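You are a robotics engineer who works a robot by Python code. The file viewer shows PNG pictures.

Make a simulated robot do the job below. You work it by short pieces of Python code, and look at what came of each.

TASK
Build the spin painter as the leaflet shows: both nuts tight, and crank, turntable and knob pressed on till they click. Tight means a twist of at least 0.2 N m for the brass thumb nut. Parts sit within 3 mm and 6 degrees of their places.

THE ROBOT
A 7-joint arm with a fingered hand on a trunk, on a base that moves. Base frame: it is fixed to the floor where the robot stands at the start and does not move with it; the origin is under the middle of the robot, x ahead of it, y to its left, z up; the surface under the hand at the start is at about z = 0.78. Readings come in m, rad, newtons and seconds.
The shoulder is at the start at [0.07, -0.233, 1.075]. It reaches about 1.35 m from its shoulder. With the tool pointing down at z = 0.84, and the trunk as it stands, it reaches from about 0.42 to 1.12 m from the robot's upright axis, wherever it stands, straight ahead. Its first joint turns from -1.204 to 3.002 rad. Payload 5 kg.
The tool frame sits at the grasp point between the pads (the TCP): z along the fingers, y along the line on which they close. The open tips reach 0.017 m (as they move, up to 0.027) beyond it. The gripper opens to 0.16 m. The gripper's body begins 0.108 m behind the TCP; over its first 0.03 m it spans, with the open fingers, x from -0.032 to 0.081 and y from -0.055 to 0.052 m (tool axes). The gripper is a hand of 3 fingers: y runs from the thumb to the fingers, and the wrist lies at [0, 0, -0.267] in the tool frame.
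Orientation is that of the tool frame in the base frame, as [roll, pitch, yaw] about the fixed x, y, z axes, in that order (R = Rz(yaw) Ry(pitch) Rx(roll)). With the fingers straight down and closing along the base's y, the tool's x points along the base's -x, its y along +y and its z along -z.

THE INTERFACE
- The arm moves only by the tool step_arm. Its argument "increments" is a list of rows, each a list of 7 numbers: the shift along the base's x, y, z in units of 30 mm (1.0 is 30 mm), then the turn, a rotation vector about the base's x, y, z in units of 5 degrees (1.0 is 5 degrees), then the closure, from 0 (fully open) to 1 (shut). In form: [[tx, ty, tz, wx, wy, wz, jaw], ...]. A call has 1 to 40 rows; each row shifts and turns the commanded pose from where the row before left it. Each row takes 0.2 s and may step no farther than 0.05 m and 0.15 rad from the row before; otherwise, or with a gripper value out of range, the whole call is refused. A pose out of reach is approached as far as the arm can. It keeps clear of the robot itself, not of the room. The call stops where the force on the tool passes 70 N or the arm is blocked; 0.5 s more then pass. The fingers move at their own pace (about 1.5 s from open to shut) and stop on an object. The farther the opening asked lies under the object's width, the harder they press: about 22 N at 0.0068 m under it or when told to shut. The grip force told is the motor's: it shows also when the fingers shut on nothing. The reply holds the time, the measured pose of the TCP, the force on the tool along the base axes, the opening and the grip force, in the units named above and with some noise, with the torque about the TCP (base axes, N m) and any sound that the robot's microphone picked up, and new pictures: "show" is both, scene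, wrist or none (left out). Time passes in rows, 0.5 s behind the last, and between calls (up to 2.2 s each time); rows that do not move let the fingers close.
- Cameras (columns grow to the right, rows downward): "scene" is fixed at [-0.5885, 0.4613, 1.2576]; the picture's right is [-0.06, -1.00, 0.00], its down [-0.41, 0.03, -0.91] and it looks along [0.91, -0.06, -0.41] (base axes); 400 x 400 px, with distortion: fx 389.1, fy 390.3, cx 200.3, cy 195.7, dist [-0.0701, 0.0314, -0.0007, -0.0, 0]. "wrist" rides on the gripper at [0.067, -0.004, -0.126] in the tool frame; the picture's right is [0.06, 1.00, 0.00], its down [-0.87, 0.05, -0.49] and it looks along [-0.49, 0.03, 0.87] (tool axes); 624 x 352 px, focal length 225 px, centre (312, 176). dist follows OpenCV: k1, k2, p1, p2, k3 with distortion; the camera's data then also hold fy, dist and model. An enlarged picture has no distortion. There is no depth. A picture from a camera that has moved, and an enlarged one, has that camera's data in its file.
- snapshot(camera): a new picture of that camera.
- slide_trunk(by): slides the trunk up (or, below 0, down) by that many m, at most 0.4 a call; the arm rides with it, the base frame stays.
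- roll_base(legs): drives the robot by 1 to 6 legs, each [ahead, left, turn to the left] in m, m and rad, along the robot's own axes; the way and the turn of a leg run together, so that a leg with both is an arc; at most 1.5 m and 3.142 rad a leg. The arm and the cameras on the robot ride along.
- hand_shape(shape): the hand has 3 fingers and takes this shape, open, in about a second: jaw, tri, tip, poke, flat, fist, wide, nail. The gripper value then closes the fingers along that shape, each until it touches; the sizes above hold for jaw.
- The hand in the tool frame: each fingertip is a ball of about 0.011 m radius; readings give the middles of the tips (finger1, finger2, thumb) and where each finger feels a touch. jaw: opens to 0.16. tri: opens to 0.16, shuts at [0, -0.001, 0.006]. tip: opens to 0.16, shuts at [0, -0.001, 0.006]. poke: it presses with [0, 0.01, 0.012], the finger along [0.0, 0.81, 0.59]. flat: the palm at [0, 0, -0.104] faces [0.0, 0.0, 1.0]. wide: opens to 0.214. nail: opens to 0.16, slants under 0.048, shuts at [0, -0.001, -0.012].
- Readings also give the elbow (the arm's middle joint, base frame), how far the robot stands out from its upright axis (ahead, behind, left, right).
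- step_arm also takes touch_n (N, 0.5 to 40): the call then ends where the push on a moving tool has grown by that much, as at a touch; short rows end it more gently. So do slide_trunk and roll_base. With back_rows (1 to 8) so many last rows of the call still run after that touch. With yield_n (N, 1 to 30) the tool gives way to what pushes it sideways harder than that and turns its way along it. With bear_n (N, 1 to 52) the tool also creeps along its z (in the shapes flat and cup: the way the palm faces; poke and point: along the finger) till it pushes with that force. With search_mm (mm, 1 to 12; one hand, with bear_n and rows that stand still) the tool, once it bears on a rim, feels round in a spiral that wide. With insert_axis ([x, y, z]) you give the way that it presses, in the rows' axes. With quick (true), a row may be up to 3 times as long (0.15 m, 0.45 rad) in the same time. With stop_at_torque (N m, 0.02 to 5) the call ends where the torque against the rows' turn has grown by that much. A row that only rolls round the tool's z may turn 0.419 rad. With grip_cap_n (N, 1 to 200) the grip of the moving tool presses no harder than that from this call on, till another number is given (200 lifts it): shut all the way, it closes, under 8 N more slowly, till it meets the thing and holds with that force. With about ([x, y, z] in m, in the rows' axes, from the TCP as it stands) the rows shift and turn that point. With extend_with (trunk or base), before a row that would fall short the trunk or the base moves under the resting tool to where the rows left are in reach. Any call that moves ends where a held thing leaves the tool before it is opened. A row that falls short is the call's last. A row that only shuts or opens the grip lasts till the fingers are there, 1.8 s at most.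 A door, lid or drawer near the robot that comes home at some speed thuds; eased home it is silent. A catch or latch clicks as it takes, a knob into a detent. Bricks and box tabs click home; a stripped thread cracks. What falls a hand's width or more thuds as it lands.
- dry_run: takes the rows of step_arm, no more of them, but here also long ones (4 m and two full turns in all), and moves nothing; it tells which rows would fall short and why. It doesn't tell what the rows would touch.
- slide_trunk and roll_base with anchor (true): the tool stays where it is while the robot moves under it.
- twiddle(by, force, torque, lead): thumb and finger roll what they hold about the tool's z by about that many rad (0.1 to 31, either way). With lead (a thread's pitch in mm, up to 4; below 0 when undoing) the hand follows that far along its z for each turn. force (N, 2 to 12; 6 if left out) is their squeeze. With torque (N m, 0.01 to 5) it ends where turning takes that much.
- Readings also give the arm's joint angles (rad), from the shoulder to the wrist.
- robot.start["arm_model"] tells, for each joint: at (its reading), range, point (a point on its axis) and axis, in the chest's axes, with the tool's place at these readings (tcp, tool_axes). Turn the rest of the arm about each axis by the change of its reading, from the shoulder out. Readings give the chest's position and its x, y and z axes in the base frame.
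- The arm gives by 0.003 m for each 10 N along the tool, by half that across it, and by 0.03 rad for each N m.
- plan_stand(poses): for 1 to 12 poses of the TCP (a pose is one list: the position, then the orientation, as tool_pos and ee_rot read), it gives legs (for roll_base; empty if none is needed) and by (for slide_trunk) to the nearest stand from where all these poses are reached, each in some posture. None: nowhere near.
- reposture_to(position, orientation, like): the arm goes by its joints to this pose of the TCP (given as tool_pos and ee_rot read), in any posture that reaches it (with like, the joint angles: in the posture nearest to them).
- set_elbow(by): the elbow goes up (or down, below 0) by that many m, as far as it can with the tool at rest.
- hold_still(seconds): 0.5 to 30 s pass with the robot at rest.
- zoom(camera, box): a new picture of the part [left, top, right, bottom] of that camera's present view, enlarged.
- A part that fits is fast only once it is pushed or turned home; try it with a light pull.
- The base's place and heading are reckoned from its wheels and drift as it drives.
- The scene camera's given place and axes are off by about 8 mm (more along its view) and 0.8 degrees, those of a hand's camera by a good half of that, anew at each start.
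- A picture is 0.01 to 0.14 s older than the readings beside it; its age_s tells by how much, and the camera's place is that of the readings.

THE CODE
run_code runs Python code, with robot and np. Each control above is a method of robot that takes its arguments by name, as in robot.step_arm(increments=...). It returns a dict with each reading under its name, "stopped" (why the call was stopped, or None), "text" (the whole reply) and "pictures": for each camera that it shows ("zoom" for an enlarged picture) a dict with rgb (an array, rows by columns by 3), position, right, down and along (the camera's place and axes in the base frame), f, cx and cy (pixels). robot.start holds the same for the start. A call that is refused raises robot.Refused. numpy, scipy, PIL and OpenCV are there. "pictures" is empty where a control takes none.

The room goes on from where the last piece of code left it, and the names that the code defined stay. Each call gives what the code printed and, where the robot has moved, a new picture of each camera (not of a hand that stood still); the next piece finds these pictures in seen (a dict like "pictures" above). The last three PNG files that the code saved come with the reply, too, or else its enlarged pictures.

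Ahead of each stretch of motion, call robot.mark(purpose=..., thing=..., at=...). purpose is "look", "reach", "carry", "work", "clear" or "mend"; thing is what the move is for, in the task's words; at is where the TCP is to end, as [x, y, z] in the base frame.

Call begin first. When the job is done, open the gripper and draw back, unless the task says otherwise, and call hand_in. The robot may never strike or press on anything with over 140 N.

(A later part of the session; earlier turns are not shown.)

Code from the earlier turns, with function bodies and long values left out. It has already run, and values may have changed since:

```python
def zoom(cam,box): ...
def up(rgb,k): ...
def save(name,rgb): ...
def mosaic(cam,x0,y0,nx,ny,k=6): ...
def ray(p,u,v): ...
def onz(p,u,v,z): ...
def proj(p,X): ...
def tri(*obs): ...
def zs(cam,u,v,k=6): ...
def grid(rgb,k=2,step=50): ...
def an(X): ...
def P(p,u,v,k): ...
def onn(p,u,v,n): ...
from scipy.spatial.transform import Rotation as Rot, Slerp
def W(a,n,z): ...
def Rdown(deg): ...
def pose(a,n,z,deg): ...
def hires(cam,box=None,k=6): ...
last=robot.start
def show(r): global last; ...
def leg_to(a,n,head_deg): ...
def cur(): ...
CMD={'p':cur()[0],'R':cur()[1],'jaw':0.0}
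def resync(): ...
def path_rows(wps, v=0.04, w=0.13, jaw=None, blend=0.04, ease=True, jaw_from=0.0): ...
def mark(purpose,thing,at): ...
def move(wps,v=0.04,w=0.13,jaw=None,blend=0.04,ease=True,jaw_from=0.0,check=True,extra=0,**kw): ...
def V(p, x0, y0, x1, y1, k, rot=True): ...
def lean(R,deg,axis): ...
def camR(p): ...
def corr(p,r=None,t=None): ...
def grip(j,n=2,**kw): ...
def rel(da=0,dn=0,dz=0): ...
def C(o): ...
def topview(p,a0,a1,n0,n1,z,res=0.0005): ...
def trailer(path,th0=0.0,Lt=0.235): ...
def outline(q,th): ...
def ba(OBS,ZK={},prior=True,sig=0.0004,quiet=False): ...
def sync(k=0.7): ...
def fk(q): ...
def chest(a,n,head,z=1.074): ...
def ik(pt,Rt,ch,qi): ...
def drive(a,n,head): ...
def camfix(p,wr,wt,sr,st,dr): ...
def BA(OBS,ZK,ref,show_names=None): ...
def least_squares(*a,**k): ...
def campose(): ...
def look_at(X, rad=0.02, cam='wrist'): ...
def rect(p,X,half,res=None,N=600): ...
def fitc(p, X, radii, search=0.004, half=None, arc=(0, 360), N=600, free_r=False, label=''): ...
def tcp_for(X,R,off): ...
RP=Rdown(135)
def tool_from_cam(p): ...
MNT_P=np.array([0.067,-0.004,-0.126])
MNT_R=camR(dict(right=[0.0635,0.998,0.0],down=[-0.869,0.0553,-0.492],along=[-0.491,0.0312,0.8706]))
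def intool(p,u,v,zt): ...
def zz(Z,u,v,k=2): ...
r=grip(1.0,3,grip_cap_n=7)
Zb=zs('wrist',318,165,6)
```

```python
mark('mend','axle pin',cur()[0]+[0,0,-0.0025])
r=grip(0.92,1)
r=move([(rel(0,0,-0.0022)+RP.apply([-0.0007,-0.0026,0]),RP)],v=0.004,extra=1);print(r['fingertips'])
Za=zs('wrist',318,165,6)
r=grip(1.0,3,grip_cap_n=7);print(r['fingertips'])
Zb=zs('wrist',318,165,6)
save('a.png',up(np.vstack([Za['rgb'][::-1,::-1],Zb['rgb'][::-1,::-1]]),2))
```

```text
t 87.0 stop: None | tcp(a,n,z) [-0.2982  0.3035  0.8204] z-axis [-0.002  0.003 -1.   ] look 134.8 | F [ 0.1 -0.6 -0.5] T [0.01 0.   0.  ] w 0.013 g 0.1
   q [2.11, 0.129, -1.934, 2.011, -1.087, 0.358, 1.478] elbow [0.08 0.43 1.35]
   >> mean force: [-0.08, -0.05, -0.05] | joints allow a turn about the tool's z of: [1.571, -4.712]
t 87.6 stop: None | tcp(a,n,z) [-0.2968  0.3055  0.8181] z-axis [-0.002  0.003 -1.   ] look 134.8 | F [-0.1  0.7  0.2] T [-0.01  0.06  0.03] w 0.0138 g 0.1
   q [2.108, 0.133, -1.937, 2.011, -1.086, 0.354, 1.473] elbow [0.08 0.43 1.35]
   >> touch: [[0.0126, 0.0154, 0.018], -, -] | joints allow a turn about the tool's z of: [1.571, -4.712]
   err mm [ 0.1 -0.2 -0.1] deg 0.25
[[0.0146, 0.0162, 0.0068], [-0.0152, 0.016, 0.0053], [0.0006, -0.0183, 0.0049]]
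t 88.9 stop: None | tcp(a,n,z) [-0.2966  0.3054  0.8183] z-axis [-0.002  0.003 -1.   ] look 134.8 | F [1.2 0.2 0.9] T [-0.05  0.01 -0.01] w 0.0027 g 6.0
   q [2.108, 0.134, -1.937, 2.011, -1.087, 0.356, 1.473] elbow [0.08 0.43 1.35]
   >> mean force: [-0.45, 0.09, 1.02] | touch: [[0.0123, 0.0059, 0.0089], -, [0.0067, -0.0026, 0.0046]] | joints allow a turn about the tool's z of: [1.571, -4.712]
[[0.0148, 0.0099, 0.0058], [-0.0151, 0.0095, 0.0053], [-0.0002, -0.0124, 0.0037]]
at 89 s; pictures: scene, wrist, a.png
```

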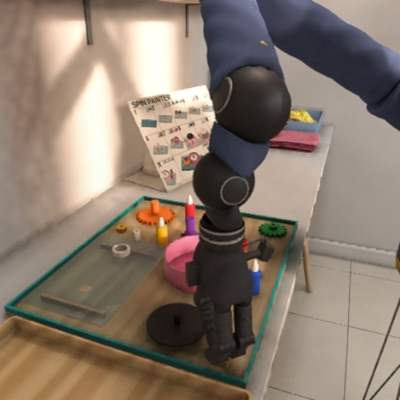

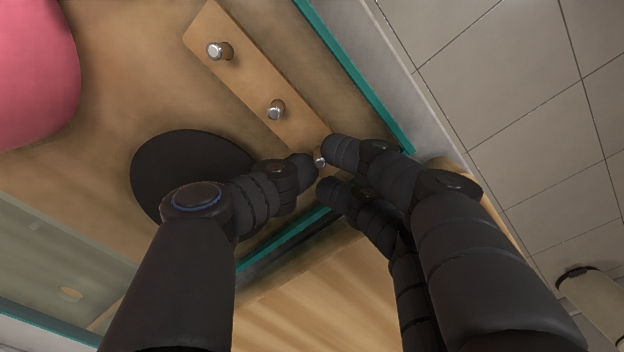

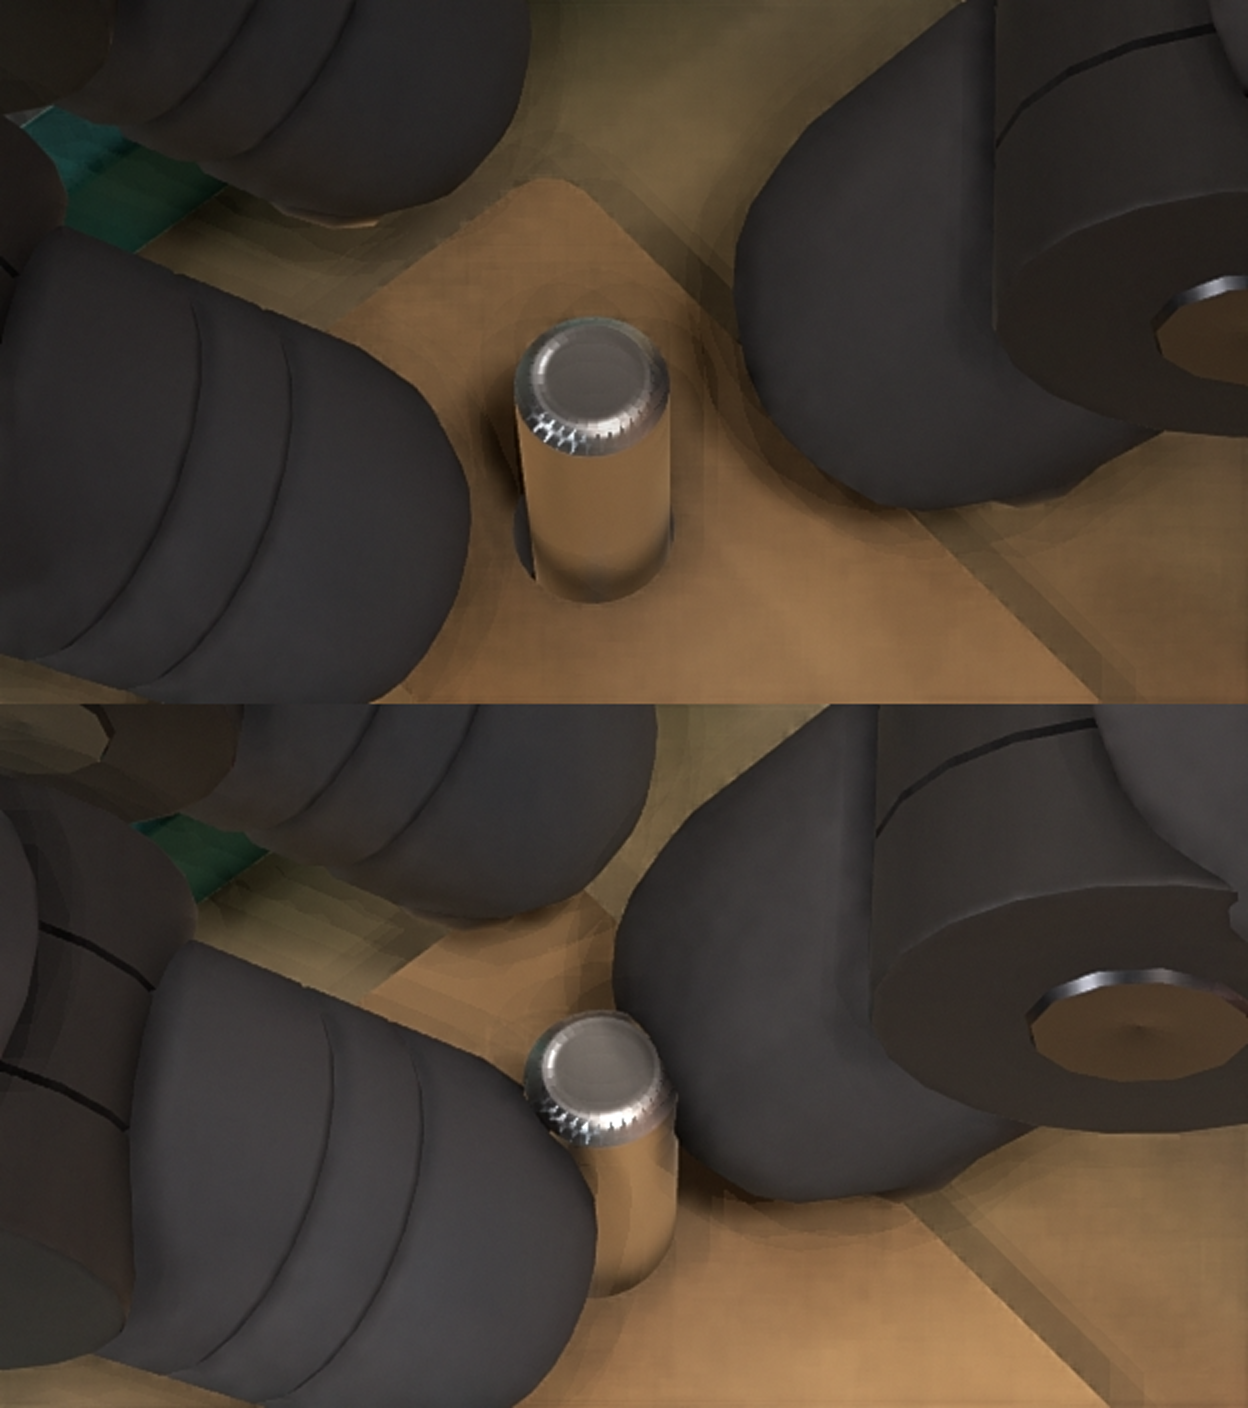

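```python
mark('carry','axle pin',W(1.19,0.647,0.82))
r=move([(rel(0,0,0.035),None)],v=0.008,extra=0);print(r['fingertips'])
Zb=zs('wrist',318,155,6);Zc=zs('scene',228,325,6)
save('a.png',up(Zb['rgb'][::-1,::-1],2));save('b.png',up(Zc['rgb'],2))
```

```text
t 90.4 stop: None | tcp(a,n,z) [-0.297   0.3042  0.8534] z-axis [-0.002  0.003 -1.   ] look 134.8 | F [ 0.2 -0.6  0.3] T [0.04 0.02 0.01] w 0.0018 g 6.3
   q [2.143, 0.147, -1.904, 2.005, -1.112, 0.407, 1.464] elbow [0.09 0.42 1.37]
   >> touch: [[0.0098, 0.0031, 0.0055], -, [0.0063, -0.0041, 0.0045]] | joints allow a turn about the tool's z of: [1.571, -4.712]
   err mm [-0.1 -1.5  0.2] deg 0.29
[[0.0148, 0.0099, 0.0058], [-0.0147, 0.0076, 0.0043], [-0.0002, -0.0124, 0.0037]]
at 90 s; pictures: scene, wrist, a.png, b.png
```

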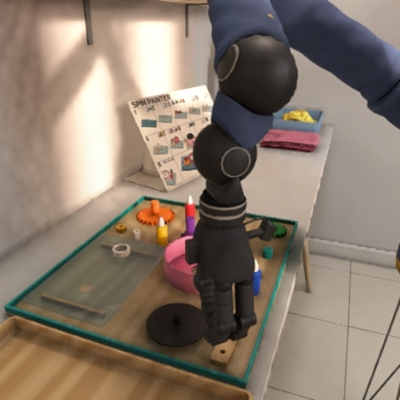

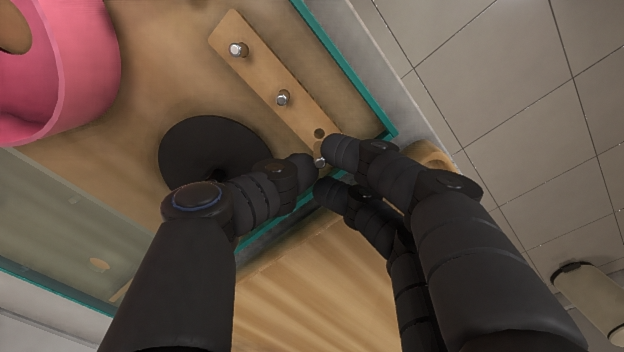

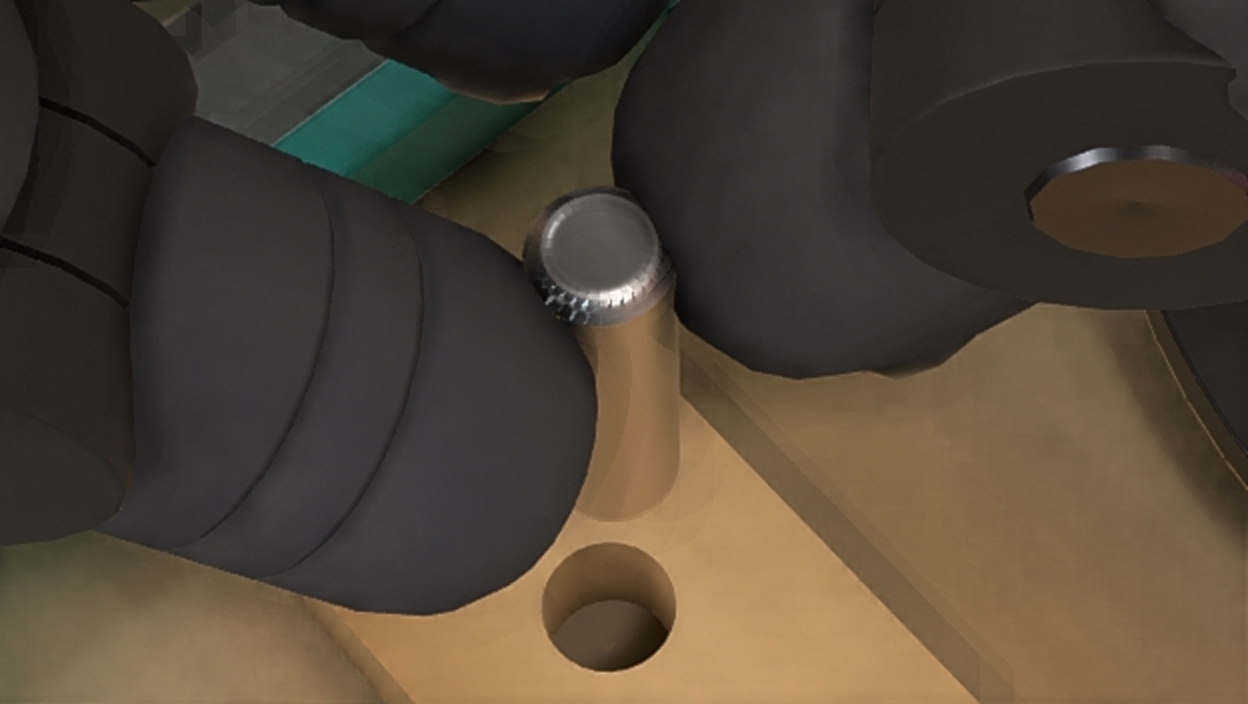

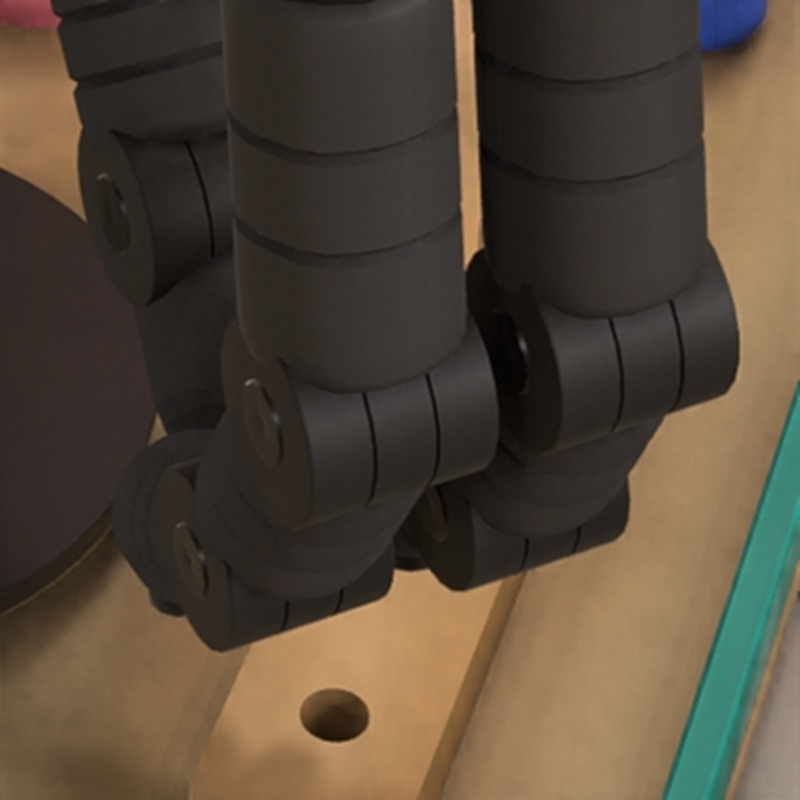

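```python
top=intool(*zz(Zb,600,243),0.0005);bot=intool(*zz(Zb,616,463),0.029);print(top,bot,np.degrees(np.arctan2((bot-top)[:2],0.0285)))
STP=(0.6,-0.10,75)
def base_now():
    x,y,th=last['robot x, y, heading'];b=an([x,y,0]);return b[0],b[1],np.degrees(th)+24.5
def carry_pose(z=0.96,look_at_P=90,aP=0.93,nP=0.40):
    # the pose, at the present stand, that comes to lie at (aP,nP) when the base stands at the plate
    a,n,h=base_now(); d=np.array([aP-STP[0],nP-STP[1]]); t=np.radians(h-STP[2])
    d=np.array([[np.cos(t),-np.sin(t)],[np.sin(t),np.cos(t)]])@d
    return W(a+d[0],n+d[1],z),Rdown(look_at_P+h-STP[2])
sync()
cp,cR=carry_pose()
r=move([(rel(0.01,0.0,0.075),None),(cp,cR)],blend=0.08)
r=drive(*STP)
S3=W(1.1909,0.6467,0.8005);S2=W(1.1394,0.643,0.8005);S1=W(1.0605,0.6375,0.8005)
r=move([(W(1.12,0.58,0.92),Rdown(90)),(W(1.186,0.635,0.875),Rdown(90))],blend=0.06)
HQ=hires('wrist',[208,58.67,520,234.67]);HQ['stand']=3
save('a.png',HQ['rgb'][::-1,::-1])
```

```text
[0.0073 0.0012 0.0005] [0.0078 0.0009 0.029 ] [ 1.0548 -0.6654]
t 93.2 stop: None | tcp(a,n,z) [0.0003 0.405  0.9591] z-axis [ 0.    -0.005 -1.   ] look 127.6 | F [-0.1 -0.6  0.4] T [-0.    0.01  0.01] w 0.0002 g 7.2
   q [2.449, 0.693, -2.087, 2.251, -1.232, 0.562, 1.211] elbow [0.43 0.37 1.41]
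   >> touch: [[0.0103, 0.0028, 0.0059], -, [0.0058, -0.0038, 0.004]] | joints allow a turn about the tool's z of: [1.745, -4.189]
   err mm [ 1.  -0.4 -0.9] deg 0.29
t 97.2 stop: None | tcp(a,n,z) [0.9261 0.3983 0.9601] z-axis [ 0.004 -0.004 -1.   ] look 90.2 | F [ 0.2 -0.1 -0.6] T [-0.02 -0.04  0.  ] w 0.0002 g 7.1
   q [2.45, 0.689, -2.086, 2.251, -1.234, 0.559, 1.215] elbow [1.24 0.11 1.41]
   >> touch: [[0.0105, 0.0031, 0.0069], -, [0.0058, -0.0031, 0.005]]
   base [ 0.5988 -0.1007] 74.6
t 100.6 stop: None | tcp(a,n,z) [1.1878 0.6339 0.8741] z-axis [-0.003  0.001 -1.   ] look 90.3 | F [ 0.9 -0.5 -0.1] T [-0.   -0.01 -0.02] w 0.0002 g 7.0
   q [2.213, 0.62, -2.37, 1.501, -1.216, 0.529, 0.501] elbow [1.23 0.2  1.34]
   >> touch: [[0.0097, 0.0032, 0.0057], -, [0.0058, -0.0034, 0.0052]] | joints allow a turn about the tool's z of: [2.443, -3.491]
   err mm [ 1.8 -1.1 -0.9] deg 0.35
at 101 s; pictures: scene, wrist, a.png
```

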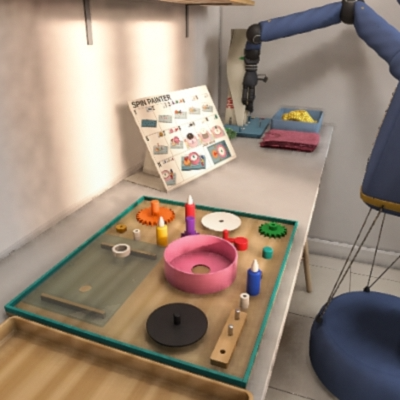

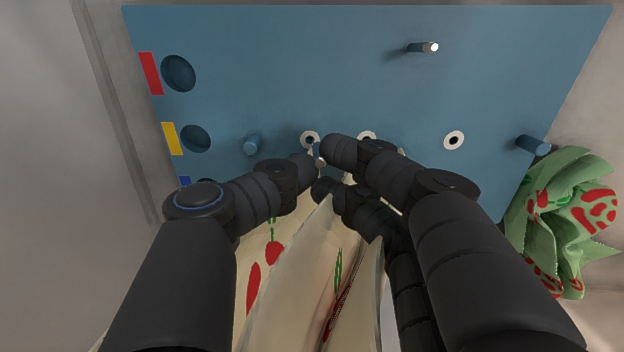

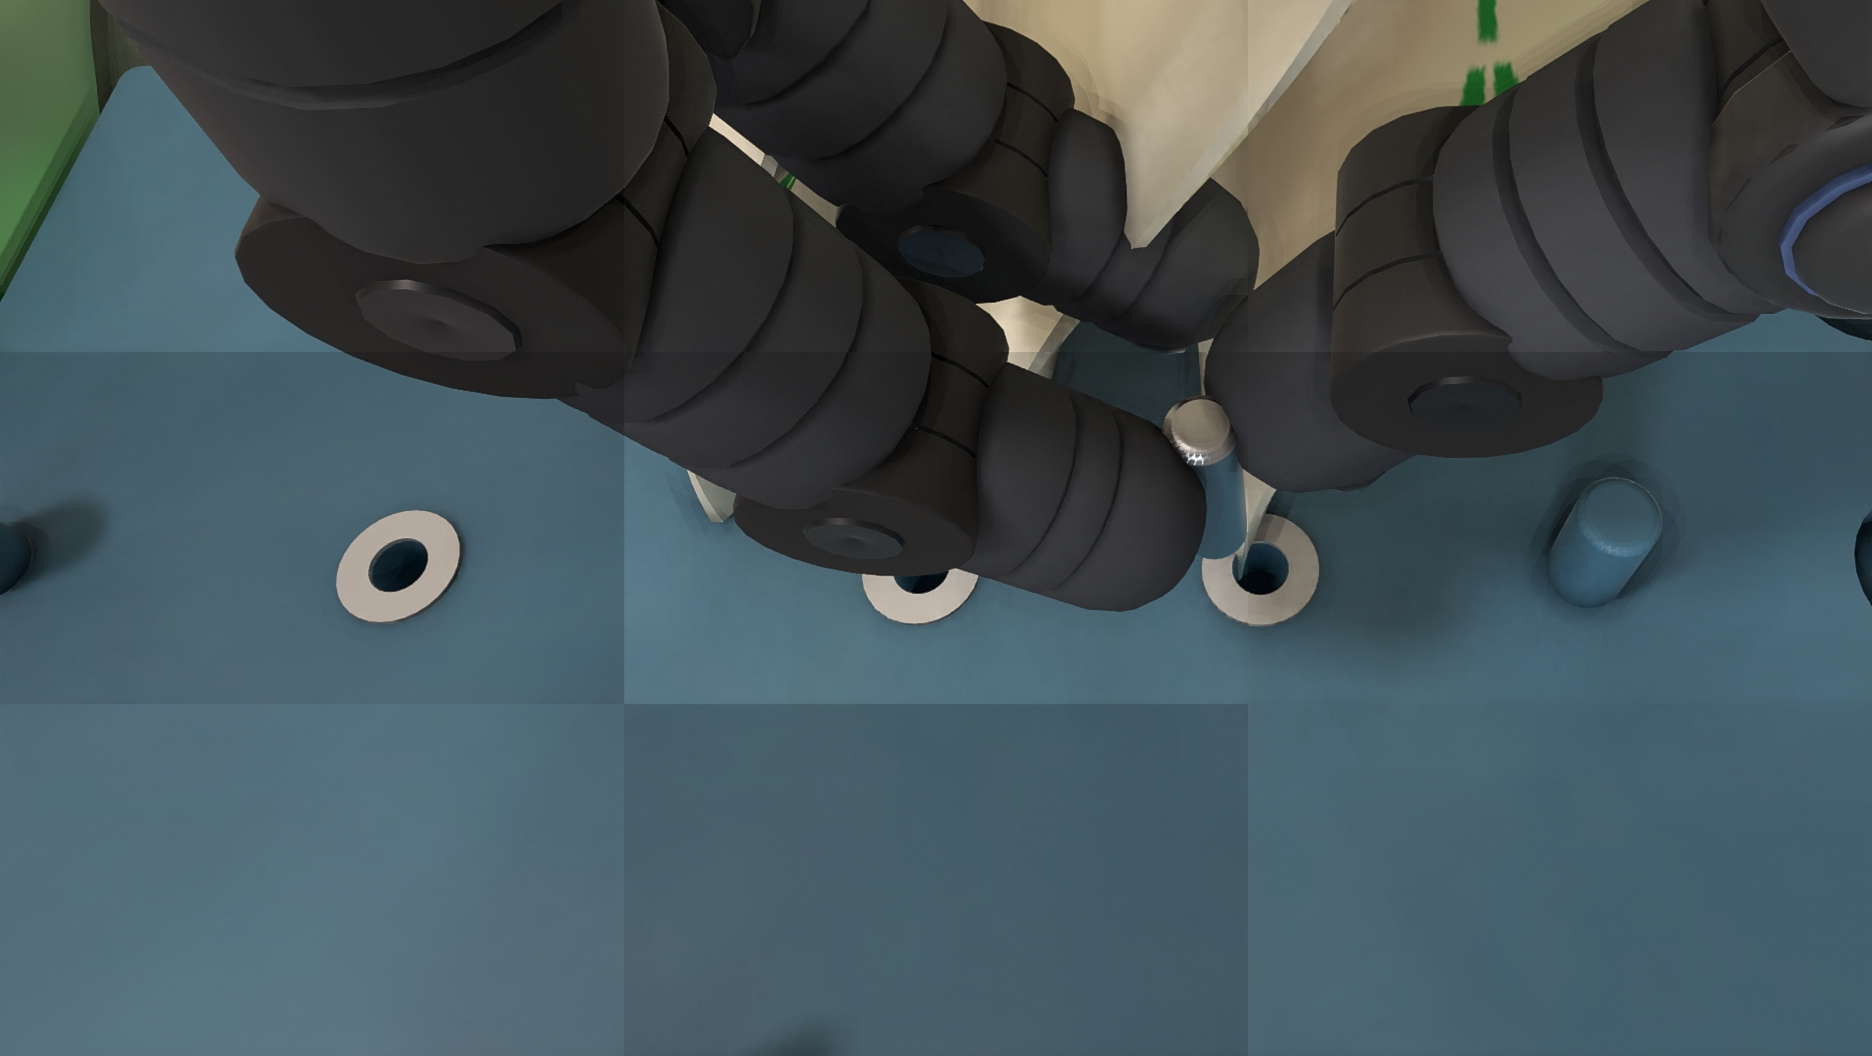

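```python
h,w=HQ['rgb'].shape[:2]; vq=V(HQ,0,0,w,h,1)
s1,o1=fitc(HQ,onz(*C(vq(398,565)),0.8005),[0.0043,0.009],0.002,free_r=True,label='s1')
s3,o3=fitc(HQ,onz(*C(vq(1260,569)),0.8005),[0.0043,0.009],0.002,free_r=True,label='s3')
s2,o2=fitc(HQ,onz(*C(vq(920,567)),0.8005),[0.0043,0.009],0.002,arc=(190,350),label='s2')
print(np.linalg.norm(s3-s1),np.linalg.norm(s2-s1))
save('a.png',np.hstack([o1,o2,o3]))
Zb=zs('wrist',318,155,6);save('b.png',up(Zb['rgb'][::-1,::-1],2))
```

```text
fit s1 [1.0602 0.6316 0.8005] off mm [-0.   0.1] score 0.93 r x1.007
  fit s3 [1.1924 0.6397 0.8005] off mm [-0.   0.1] score 0.73 r x1.002
  fit s2 [1.1404 0.6365 0.8005] off mm [0.1 0. ] score 0.95 r x1.000
0.13243999024257097 0.08027766606429014
at 101 s; pictures: a.png, b.png
```

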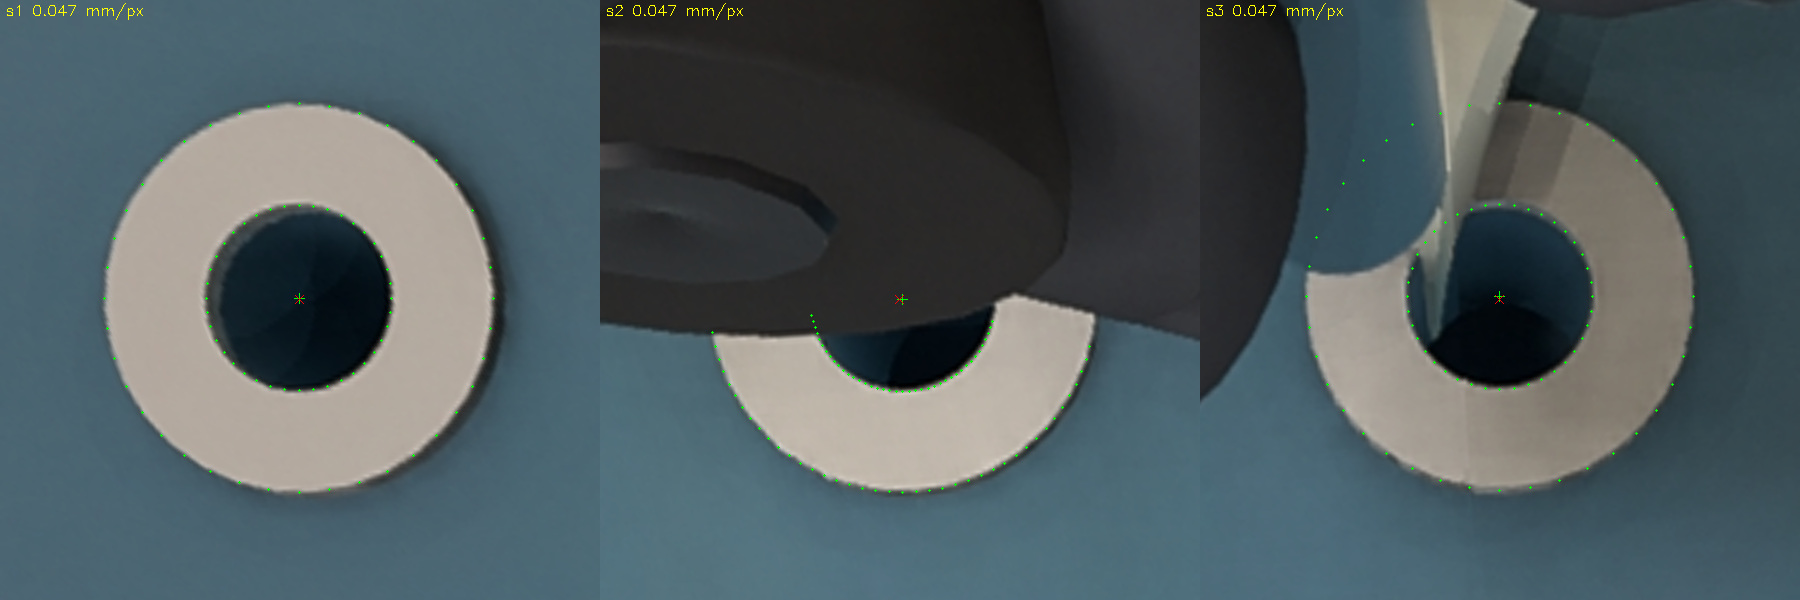

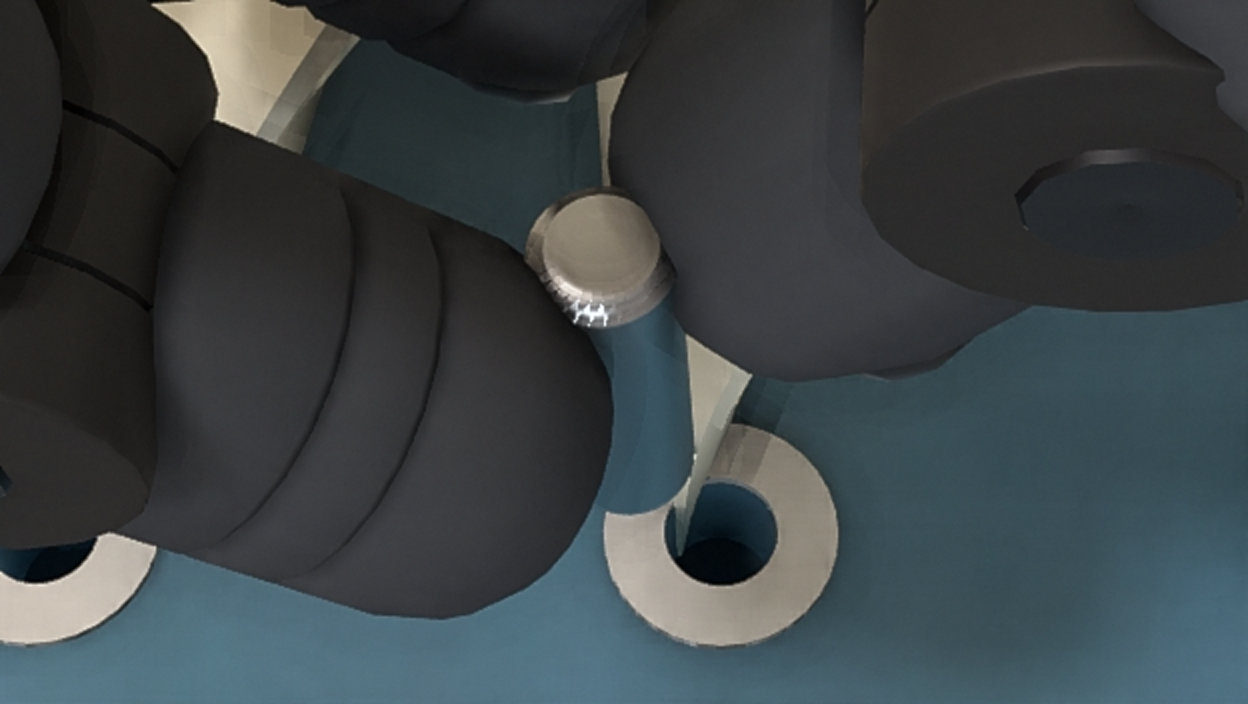

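```python
def plumb(R,axis_tool):
    d=R.apply(axis_tool/np.linalg.norm(axis_tool)); rv=np.cross(d,[0,0,-1.]); s=np.linalg.norm(rv)
    return Rot.from_rotvec(rv/s*np.arcsin(s))*R if s>1e-6 else R
def camsync(p):
    t,R=tool_from_cam(p); return t,R
top=intool(*zz(Zb,602,243),0.0005);bot=intool(*zz(Zb,631,456),0.029);print(top,bot,np.degrees(np.arctan2((bot-top)[:2],0.0285)))
tc,Rc=tool_from_cam(Zb);print('cam-derived tool',an(tc),'reading',an(cur()[0]),np.degrees((Rc*cur()[1].inv()).as_rotvec()))
CMD['p'],CMD['R']=tc,Rc
R3=plumb(Rdown(90),bot-top)
r=move([(tcp_for(s3+[0,0,0.0045],R3,bot),R3)],v=0.015,extra=1)
Zb=zs('wrist',318,150,6);save('b.png',up(Zb['rgb'][::-1,::-1],2))
s3b,o3=fitc(Zb,s3,[0.009],0.002,arc=(200,380),label='s3');save('a.png',o3)
```

```text
[0.0073 0.0011 0.0005] [0.0073 0.     0.029 ] [ 0.0458 -2.2049]
cam-derived tool [1.1872 0.6348 0.8743] reading [1.1878 0.6339 0.8741] [-0.0241 -0.0326 -0.2119]
t 102.1 stop: None | tcp(a,n,z) [1.1945 0.6462 0.8337] z-axis [-0.031  0.001 -1.   ] look 89.8 | F [-0.4 -0.1 -0.3] T [-0.01 -0.    0.01] w 0.0002 g 7.0
   q [2.126, 0.641, -2.314, 1.452, -1.215, 0.497, 0.476] elbow [1.25 0.22 1.3 ]
   >> touch: [[0.0102, 0.0031, 0.0056], -, [0.0058, -0.0045, 0.0053]] | joints allow a turn about the tool's z of: [2.618, -3.491]
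   err mm [ 0.9 -0.8 -0.3] deg 0.5
  fit s3 [1.1928 0.6372 0.8005] off mm [ 0.3 -2.5] score 0.71 r x1.000
at 102 s; pictures: scene, wrist, b.png, a.png
```

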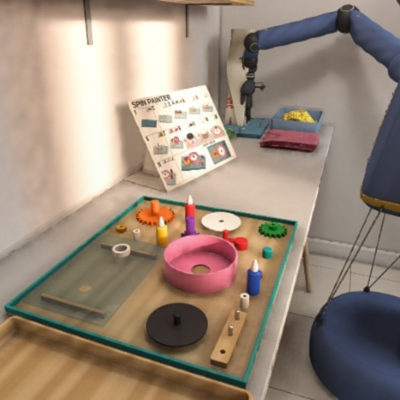

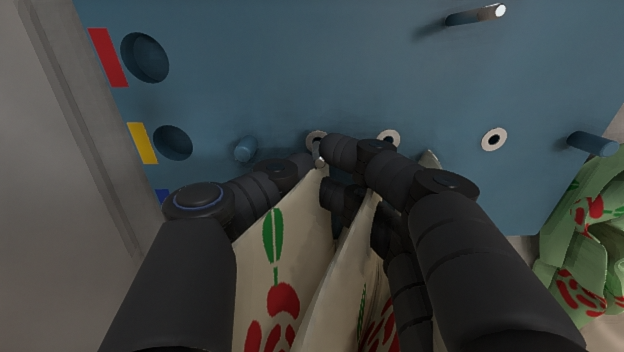

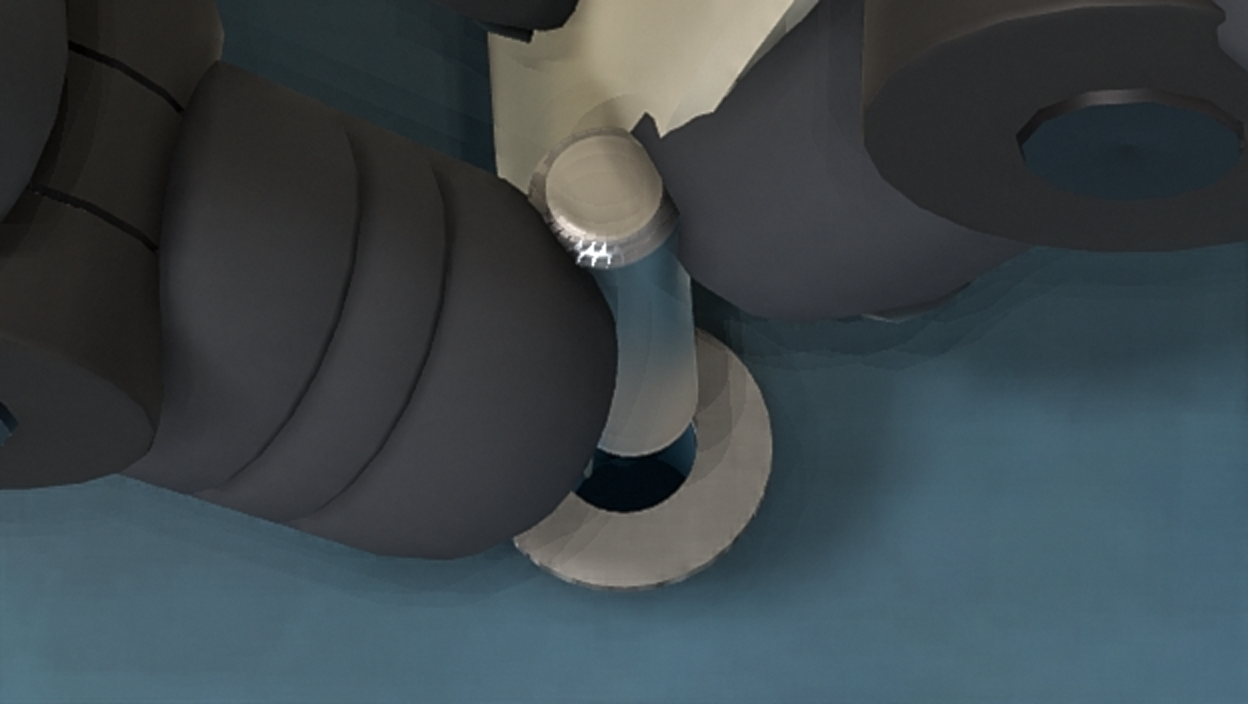

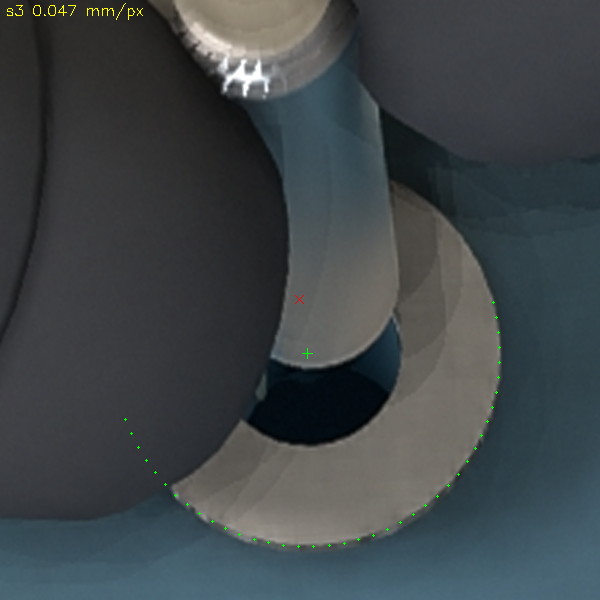

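```python
HR=hires('wrist',[104,0,520,176]);HR['stand']=3
d=s3b-s3
s1b,o1=fitc(HR,s1+d,[0.0043,0.009],0.003,free_r=True,label='s1')
s3b,o3=fitc(HR,s3b,[0.0043,0.009],0.001,arc=(235,360),label='s3')
s2b,o2=fitc(HR,s2+d,[0.009],0.002,arc=(170,300),label='s2')
print(np.linalg.norm(s3b-s1b))
ux=(s3b-s1b)/np.linalg.norm(s3b-s1b);uy=np.cross([0,0,1],ux)
def plate(x,y,z=0): return s1b+x*ux+y*uy+np.array([0,0,z])
red,o4=fitc(HR,plate(0.236,-0.055,-0.0005),[0.013],0.004,free_r=True,label='red')
yel,o5=fitc(HR,plate(0.236,0,-0.0005),[0.013],0.004,free_r=True,label='yel')
st,o6=fitc(HR,plate(0.055,-0.075,0.037),[0.002],0.004,free_r=True,label='stud')
for X in (s2b,red,yel,st): print(((X-s1b)@ux).round(4),((X-s1b)@uy).round(4))
save('a.png',np.vstack([np.hstack([o1,o2,o3]),np.hstack([o4,o5,o6])]))
tc,Rc=tool_from_cam(HR);print('cam-derived tool',an(tc),'reading',an(cur()[0]),np.degrees((Rc*cur()[1].inv()).as_rotvec()))
bot=intool(*zz(Zb,634,398),0.029);print(bot,an(tc+Rc.apply(bot)),an(s3b))
```

```text
fit s1 [1.0612 0.6291 0.8005] off mm [0.6 0. ] score 0.94 r x1.001
  fit s3 [1.1928 0.6371 0.8005] off mm [-0.  -0.1] score 0.89 r x1.000
  fit s2 [1.141  0.6341 0.8005] off mm [0.3 0.1] score 0.96 r x1.000
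0.13178234874687206
  fit red [1.3014 0.589  0.8   ] off mm [1.3 0.4] score 0.97 r x1.064
  fit yel [1.2982 0.6437 0.8   ] off mm [1.4 0.2] score 0.94 r x1.067
  fit stud [1.1202 0.5585 0.8375] off mm [-0.5  0.9] score 0.93 r x1.002
0.0799 0.0001
0.2373 -0.0547
0.2374 0.0001
0.0546 -0.0741
cam-derived tool [1.1942 0.646  0.8336] reading [1.1945 0.6462 0.8337] [ 0.1359  0.0091 -0.0939]
[ 0.0074 -0.0001  0.029 ] [1.1934 0.6387 0.8046] [1.1928 0.6371 0.8005]
at 102 s; pictures: a.png
```

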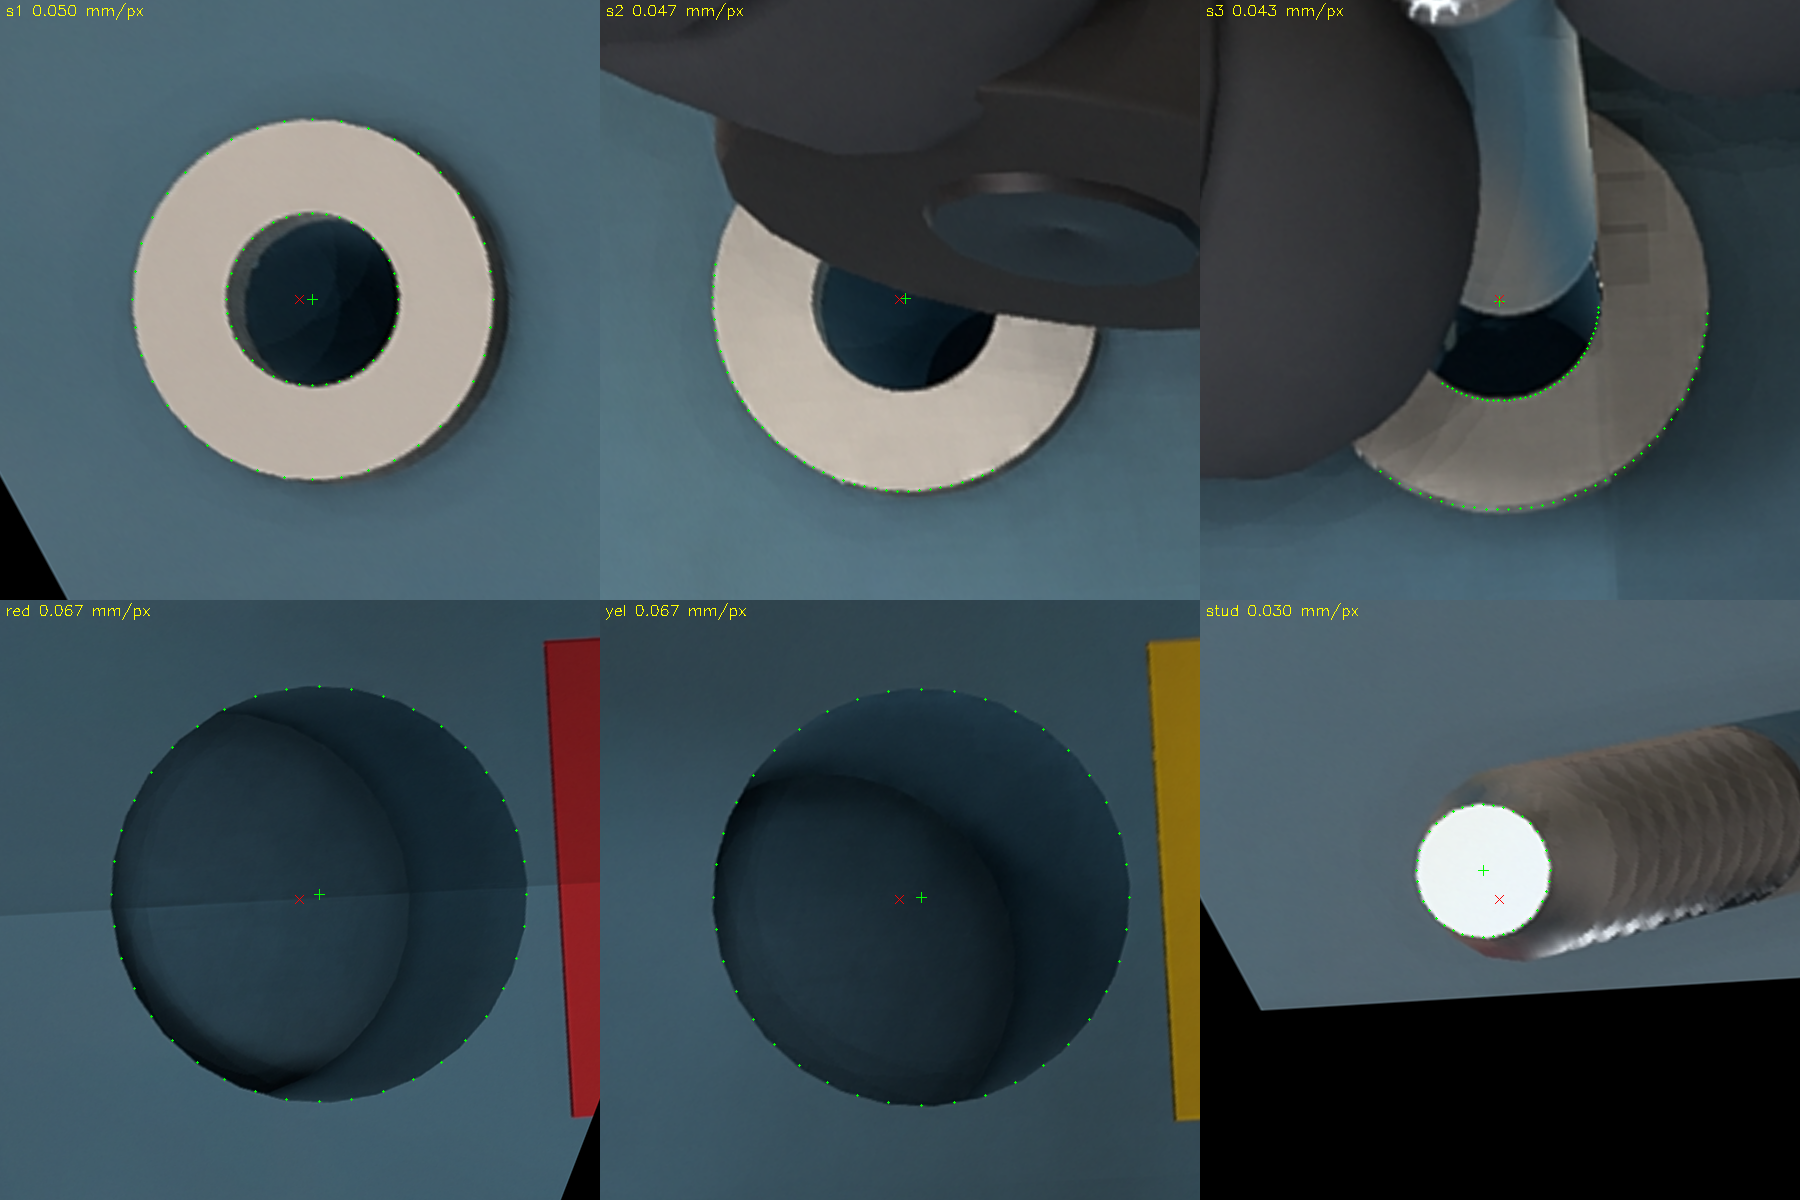

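```python
PM={'s1':(0,0,0),'s2':(0.080,0,0),'s3':(0.132,0,0),'red':(0.2375,-0.055,-0.0005),'yel':(0.2375,0,-0.0005),'blue':(0.2375,0.055,-0.0005),'stF':(0.055,-0.074,0.037),'stB':(0.055,0.074,0.037)}
e=s3b-(tc+Rc.apply(bot));e[2]=0
mark('work','axle pin',CMD['p']+e+[0,0,-0.0145])
r=move([(CMD['p']+e+[0,0,-0.001],None),(CMD['p']+e+[0,0,-0.0145],None)],v=0.002,blend=0,ease=False,touch_n=2.0)
Zb=zs('wrist',318,150,6);save('b.png',up(Zb['rgb'][::-1,::-1],2))
save('a.png',up(zs('scene',243,120,6)['rgb'],2))
```

```text
t 104.1 stop: None | tcp(a,n,z) [1.1937 0.6455 0.8205] z-axis [-0.031  0.001 -1.   ] look 89.8 | F [-0.2  0.9 -0.2] T [ 0.03 -0.02 -0.02] w 0.0002 g 7.0
   q [2.108, 0.648, -2.311, 1.459, -1.204, 0.482, 0.483] elbow [1.25 0.22 1.29]
   >> touch: [[0.0104, 0.0033, 0.0062], -, [0.0056, -0.0046, 0.0054]] | joints allow a turn about the tool's z of: [2.618, -3.491]
   err mm [0.8 0.1 1. ] deg 0.5
at 104 s; pictures: scene, wrist, b.png, a.png
```

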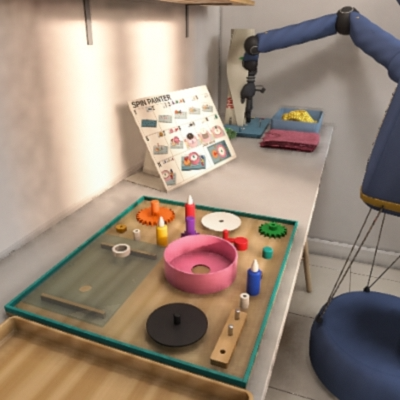

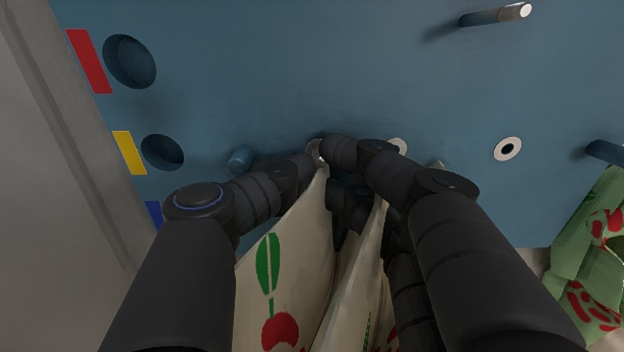

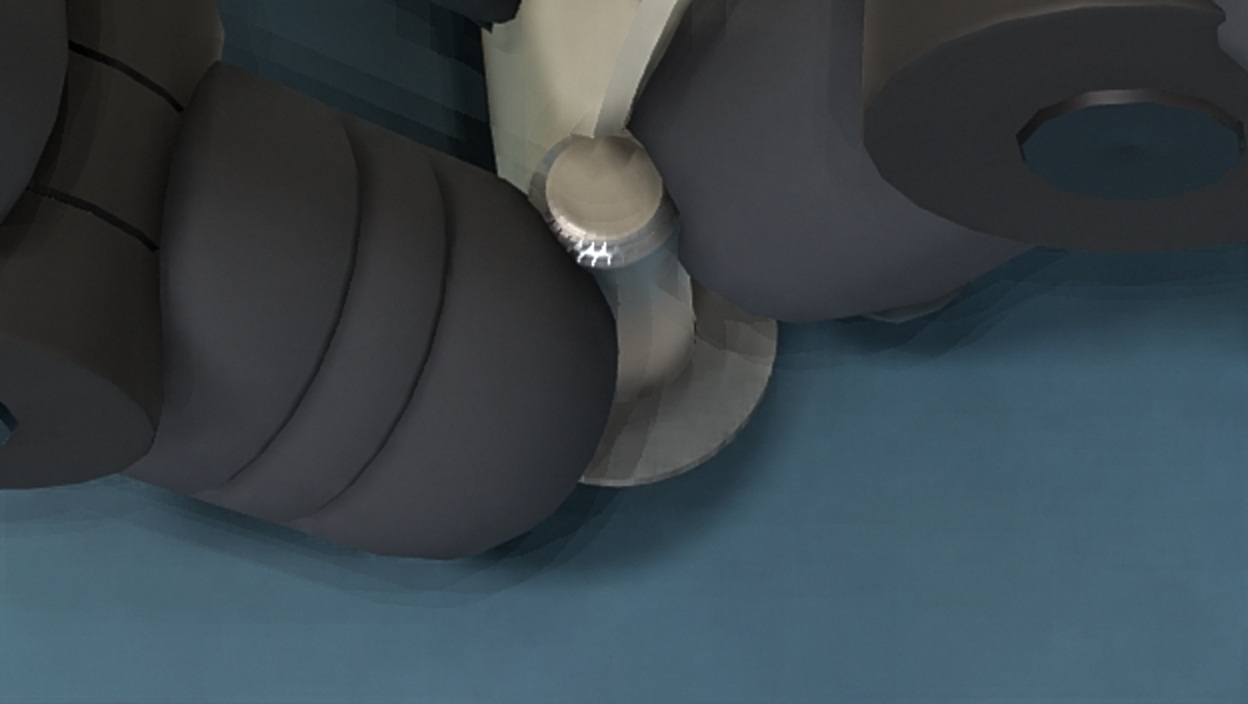

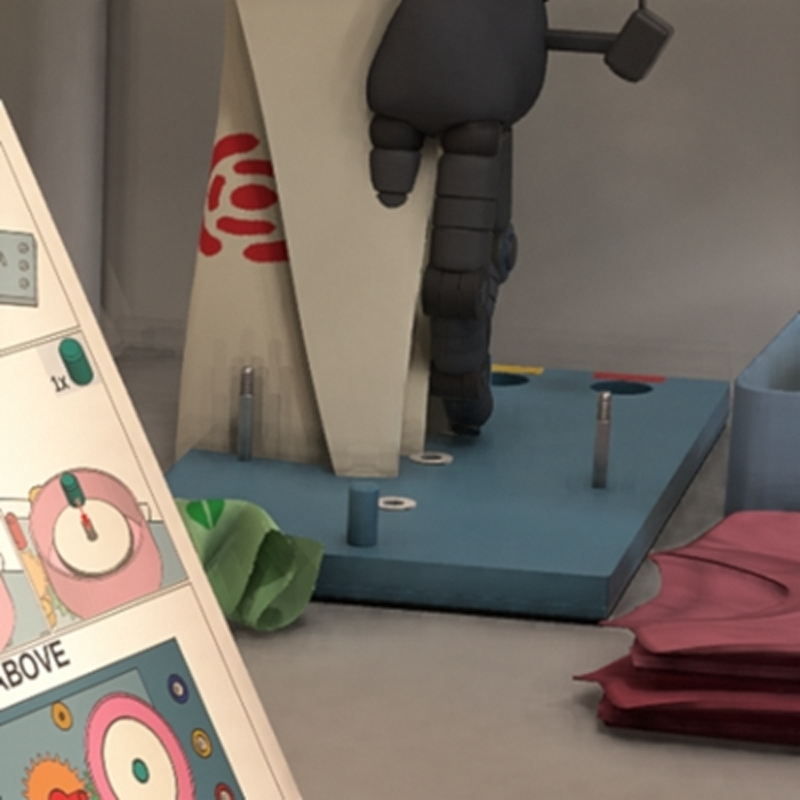

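```python
r=move([(rel(0,0,-0.002),None)],v=0.001,ease=False,touch_n=2.0)
mark('clear','axle pin',W(1.15,0.60,0.90))
r=grip(0.88,1)
r=move([(rel(0,0,0.04),None),(W(1.15,0.61,0.89),Rdown(90))],v=0.03,blend=0.04)
HS=hires('wrist',[208,58.67,416,176]);save('b.png',HS['rgb'][::-1,::-1])
save('a.png',up(zs('scene',243,120,6)['rgb'],2))
```

```text
t 105.1 stop: stopped in row 2: the force on the tool changed by as much as was asked; the commanded pose now lies on the row's line, as far along as the tool got | tcp(a,n,z) [1.1941 0.6443 0.8203] z-axis [-0.031  0.001 -1.   ] look 89.8 | F [-0.3  0.4  0.2] T [-0.01 -0.04 -0.01] w 0.0002 g 6.8
   q [2.108, 0.649, -2.309, 1.463, -1.204, 0.48, 0.483] elbow [1.25 0.22 1.29]
   >> touch: [[0.0096, 0.0032, 0.0074], -, [0.006, -0.0046, 0.0051]] | joints allow a turn about the tool's z of: [2.618, -3.491] | stopped in row 2: the force on the tool changed by as much as was asked; the commanded pose now lies on the row's line, as far along as the tool got
   err mm [ 1.2 -1.2  2.8] deg 0.5
t 106.3 stop: None | tcp(a,n,z) [1.194  0.6443 0.8202] z-axis [-0.031  0.001 -1.   ] look 89.8 | F [-0.9 -0.1 -0.1] T [0.   0.   0.01] w 0.0191 g 0.1
   q [2.108, 0.649, -2.309, 1.463, -1.204, 0.48, 0.483] elbow [1.25 0.22 1.29]
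   >> mean force: [0.06, 0.36, 0.25] | joints allow a turn about the tool's z of: [2.618, -3.491]
t 107.7 stop: None | tcp(a,n,z) [1.1502 0.6098 0.8892] z-axis [-0.009  0.001 -1.   ] look 90.1 | F [ 0.  -0.1  0.3] T [-0.05  0.02  0.02] w 0.0196 g 0.1
   q [2.217, 0.661, -2.272, 1.595, -1.285, 0.489, 0.56] elbow [1.25 0.19 1.33]
   >> joints allow a turn about the tool's z of: [2.443, -3.665]
   err mm [ 0.2 -0.2 -0.8] deg 0.51
at 108 s; pictures: scene, wrist, b.png, a.png
```

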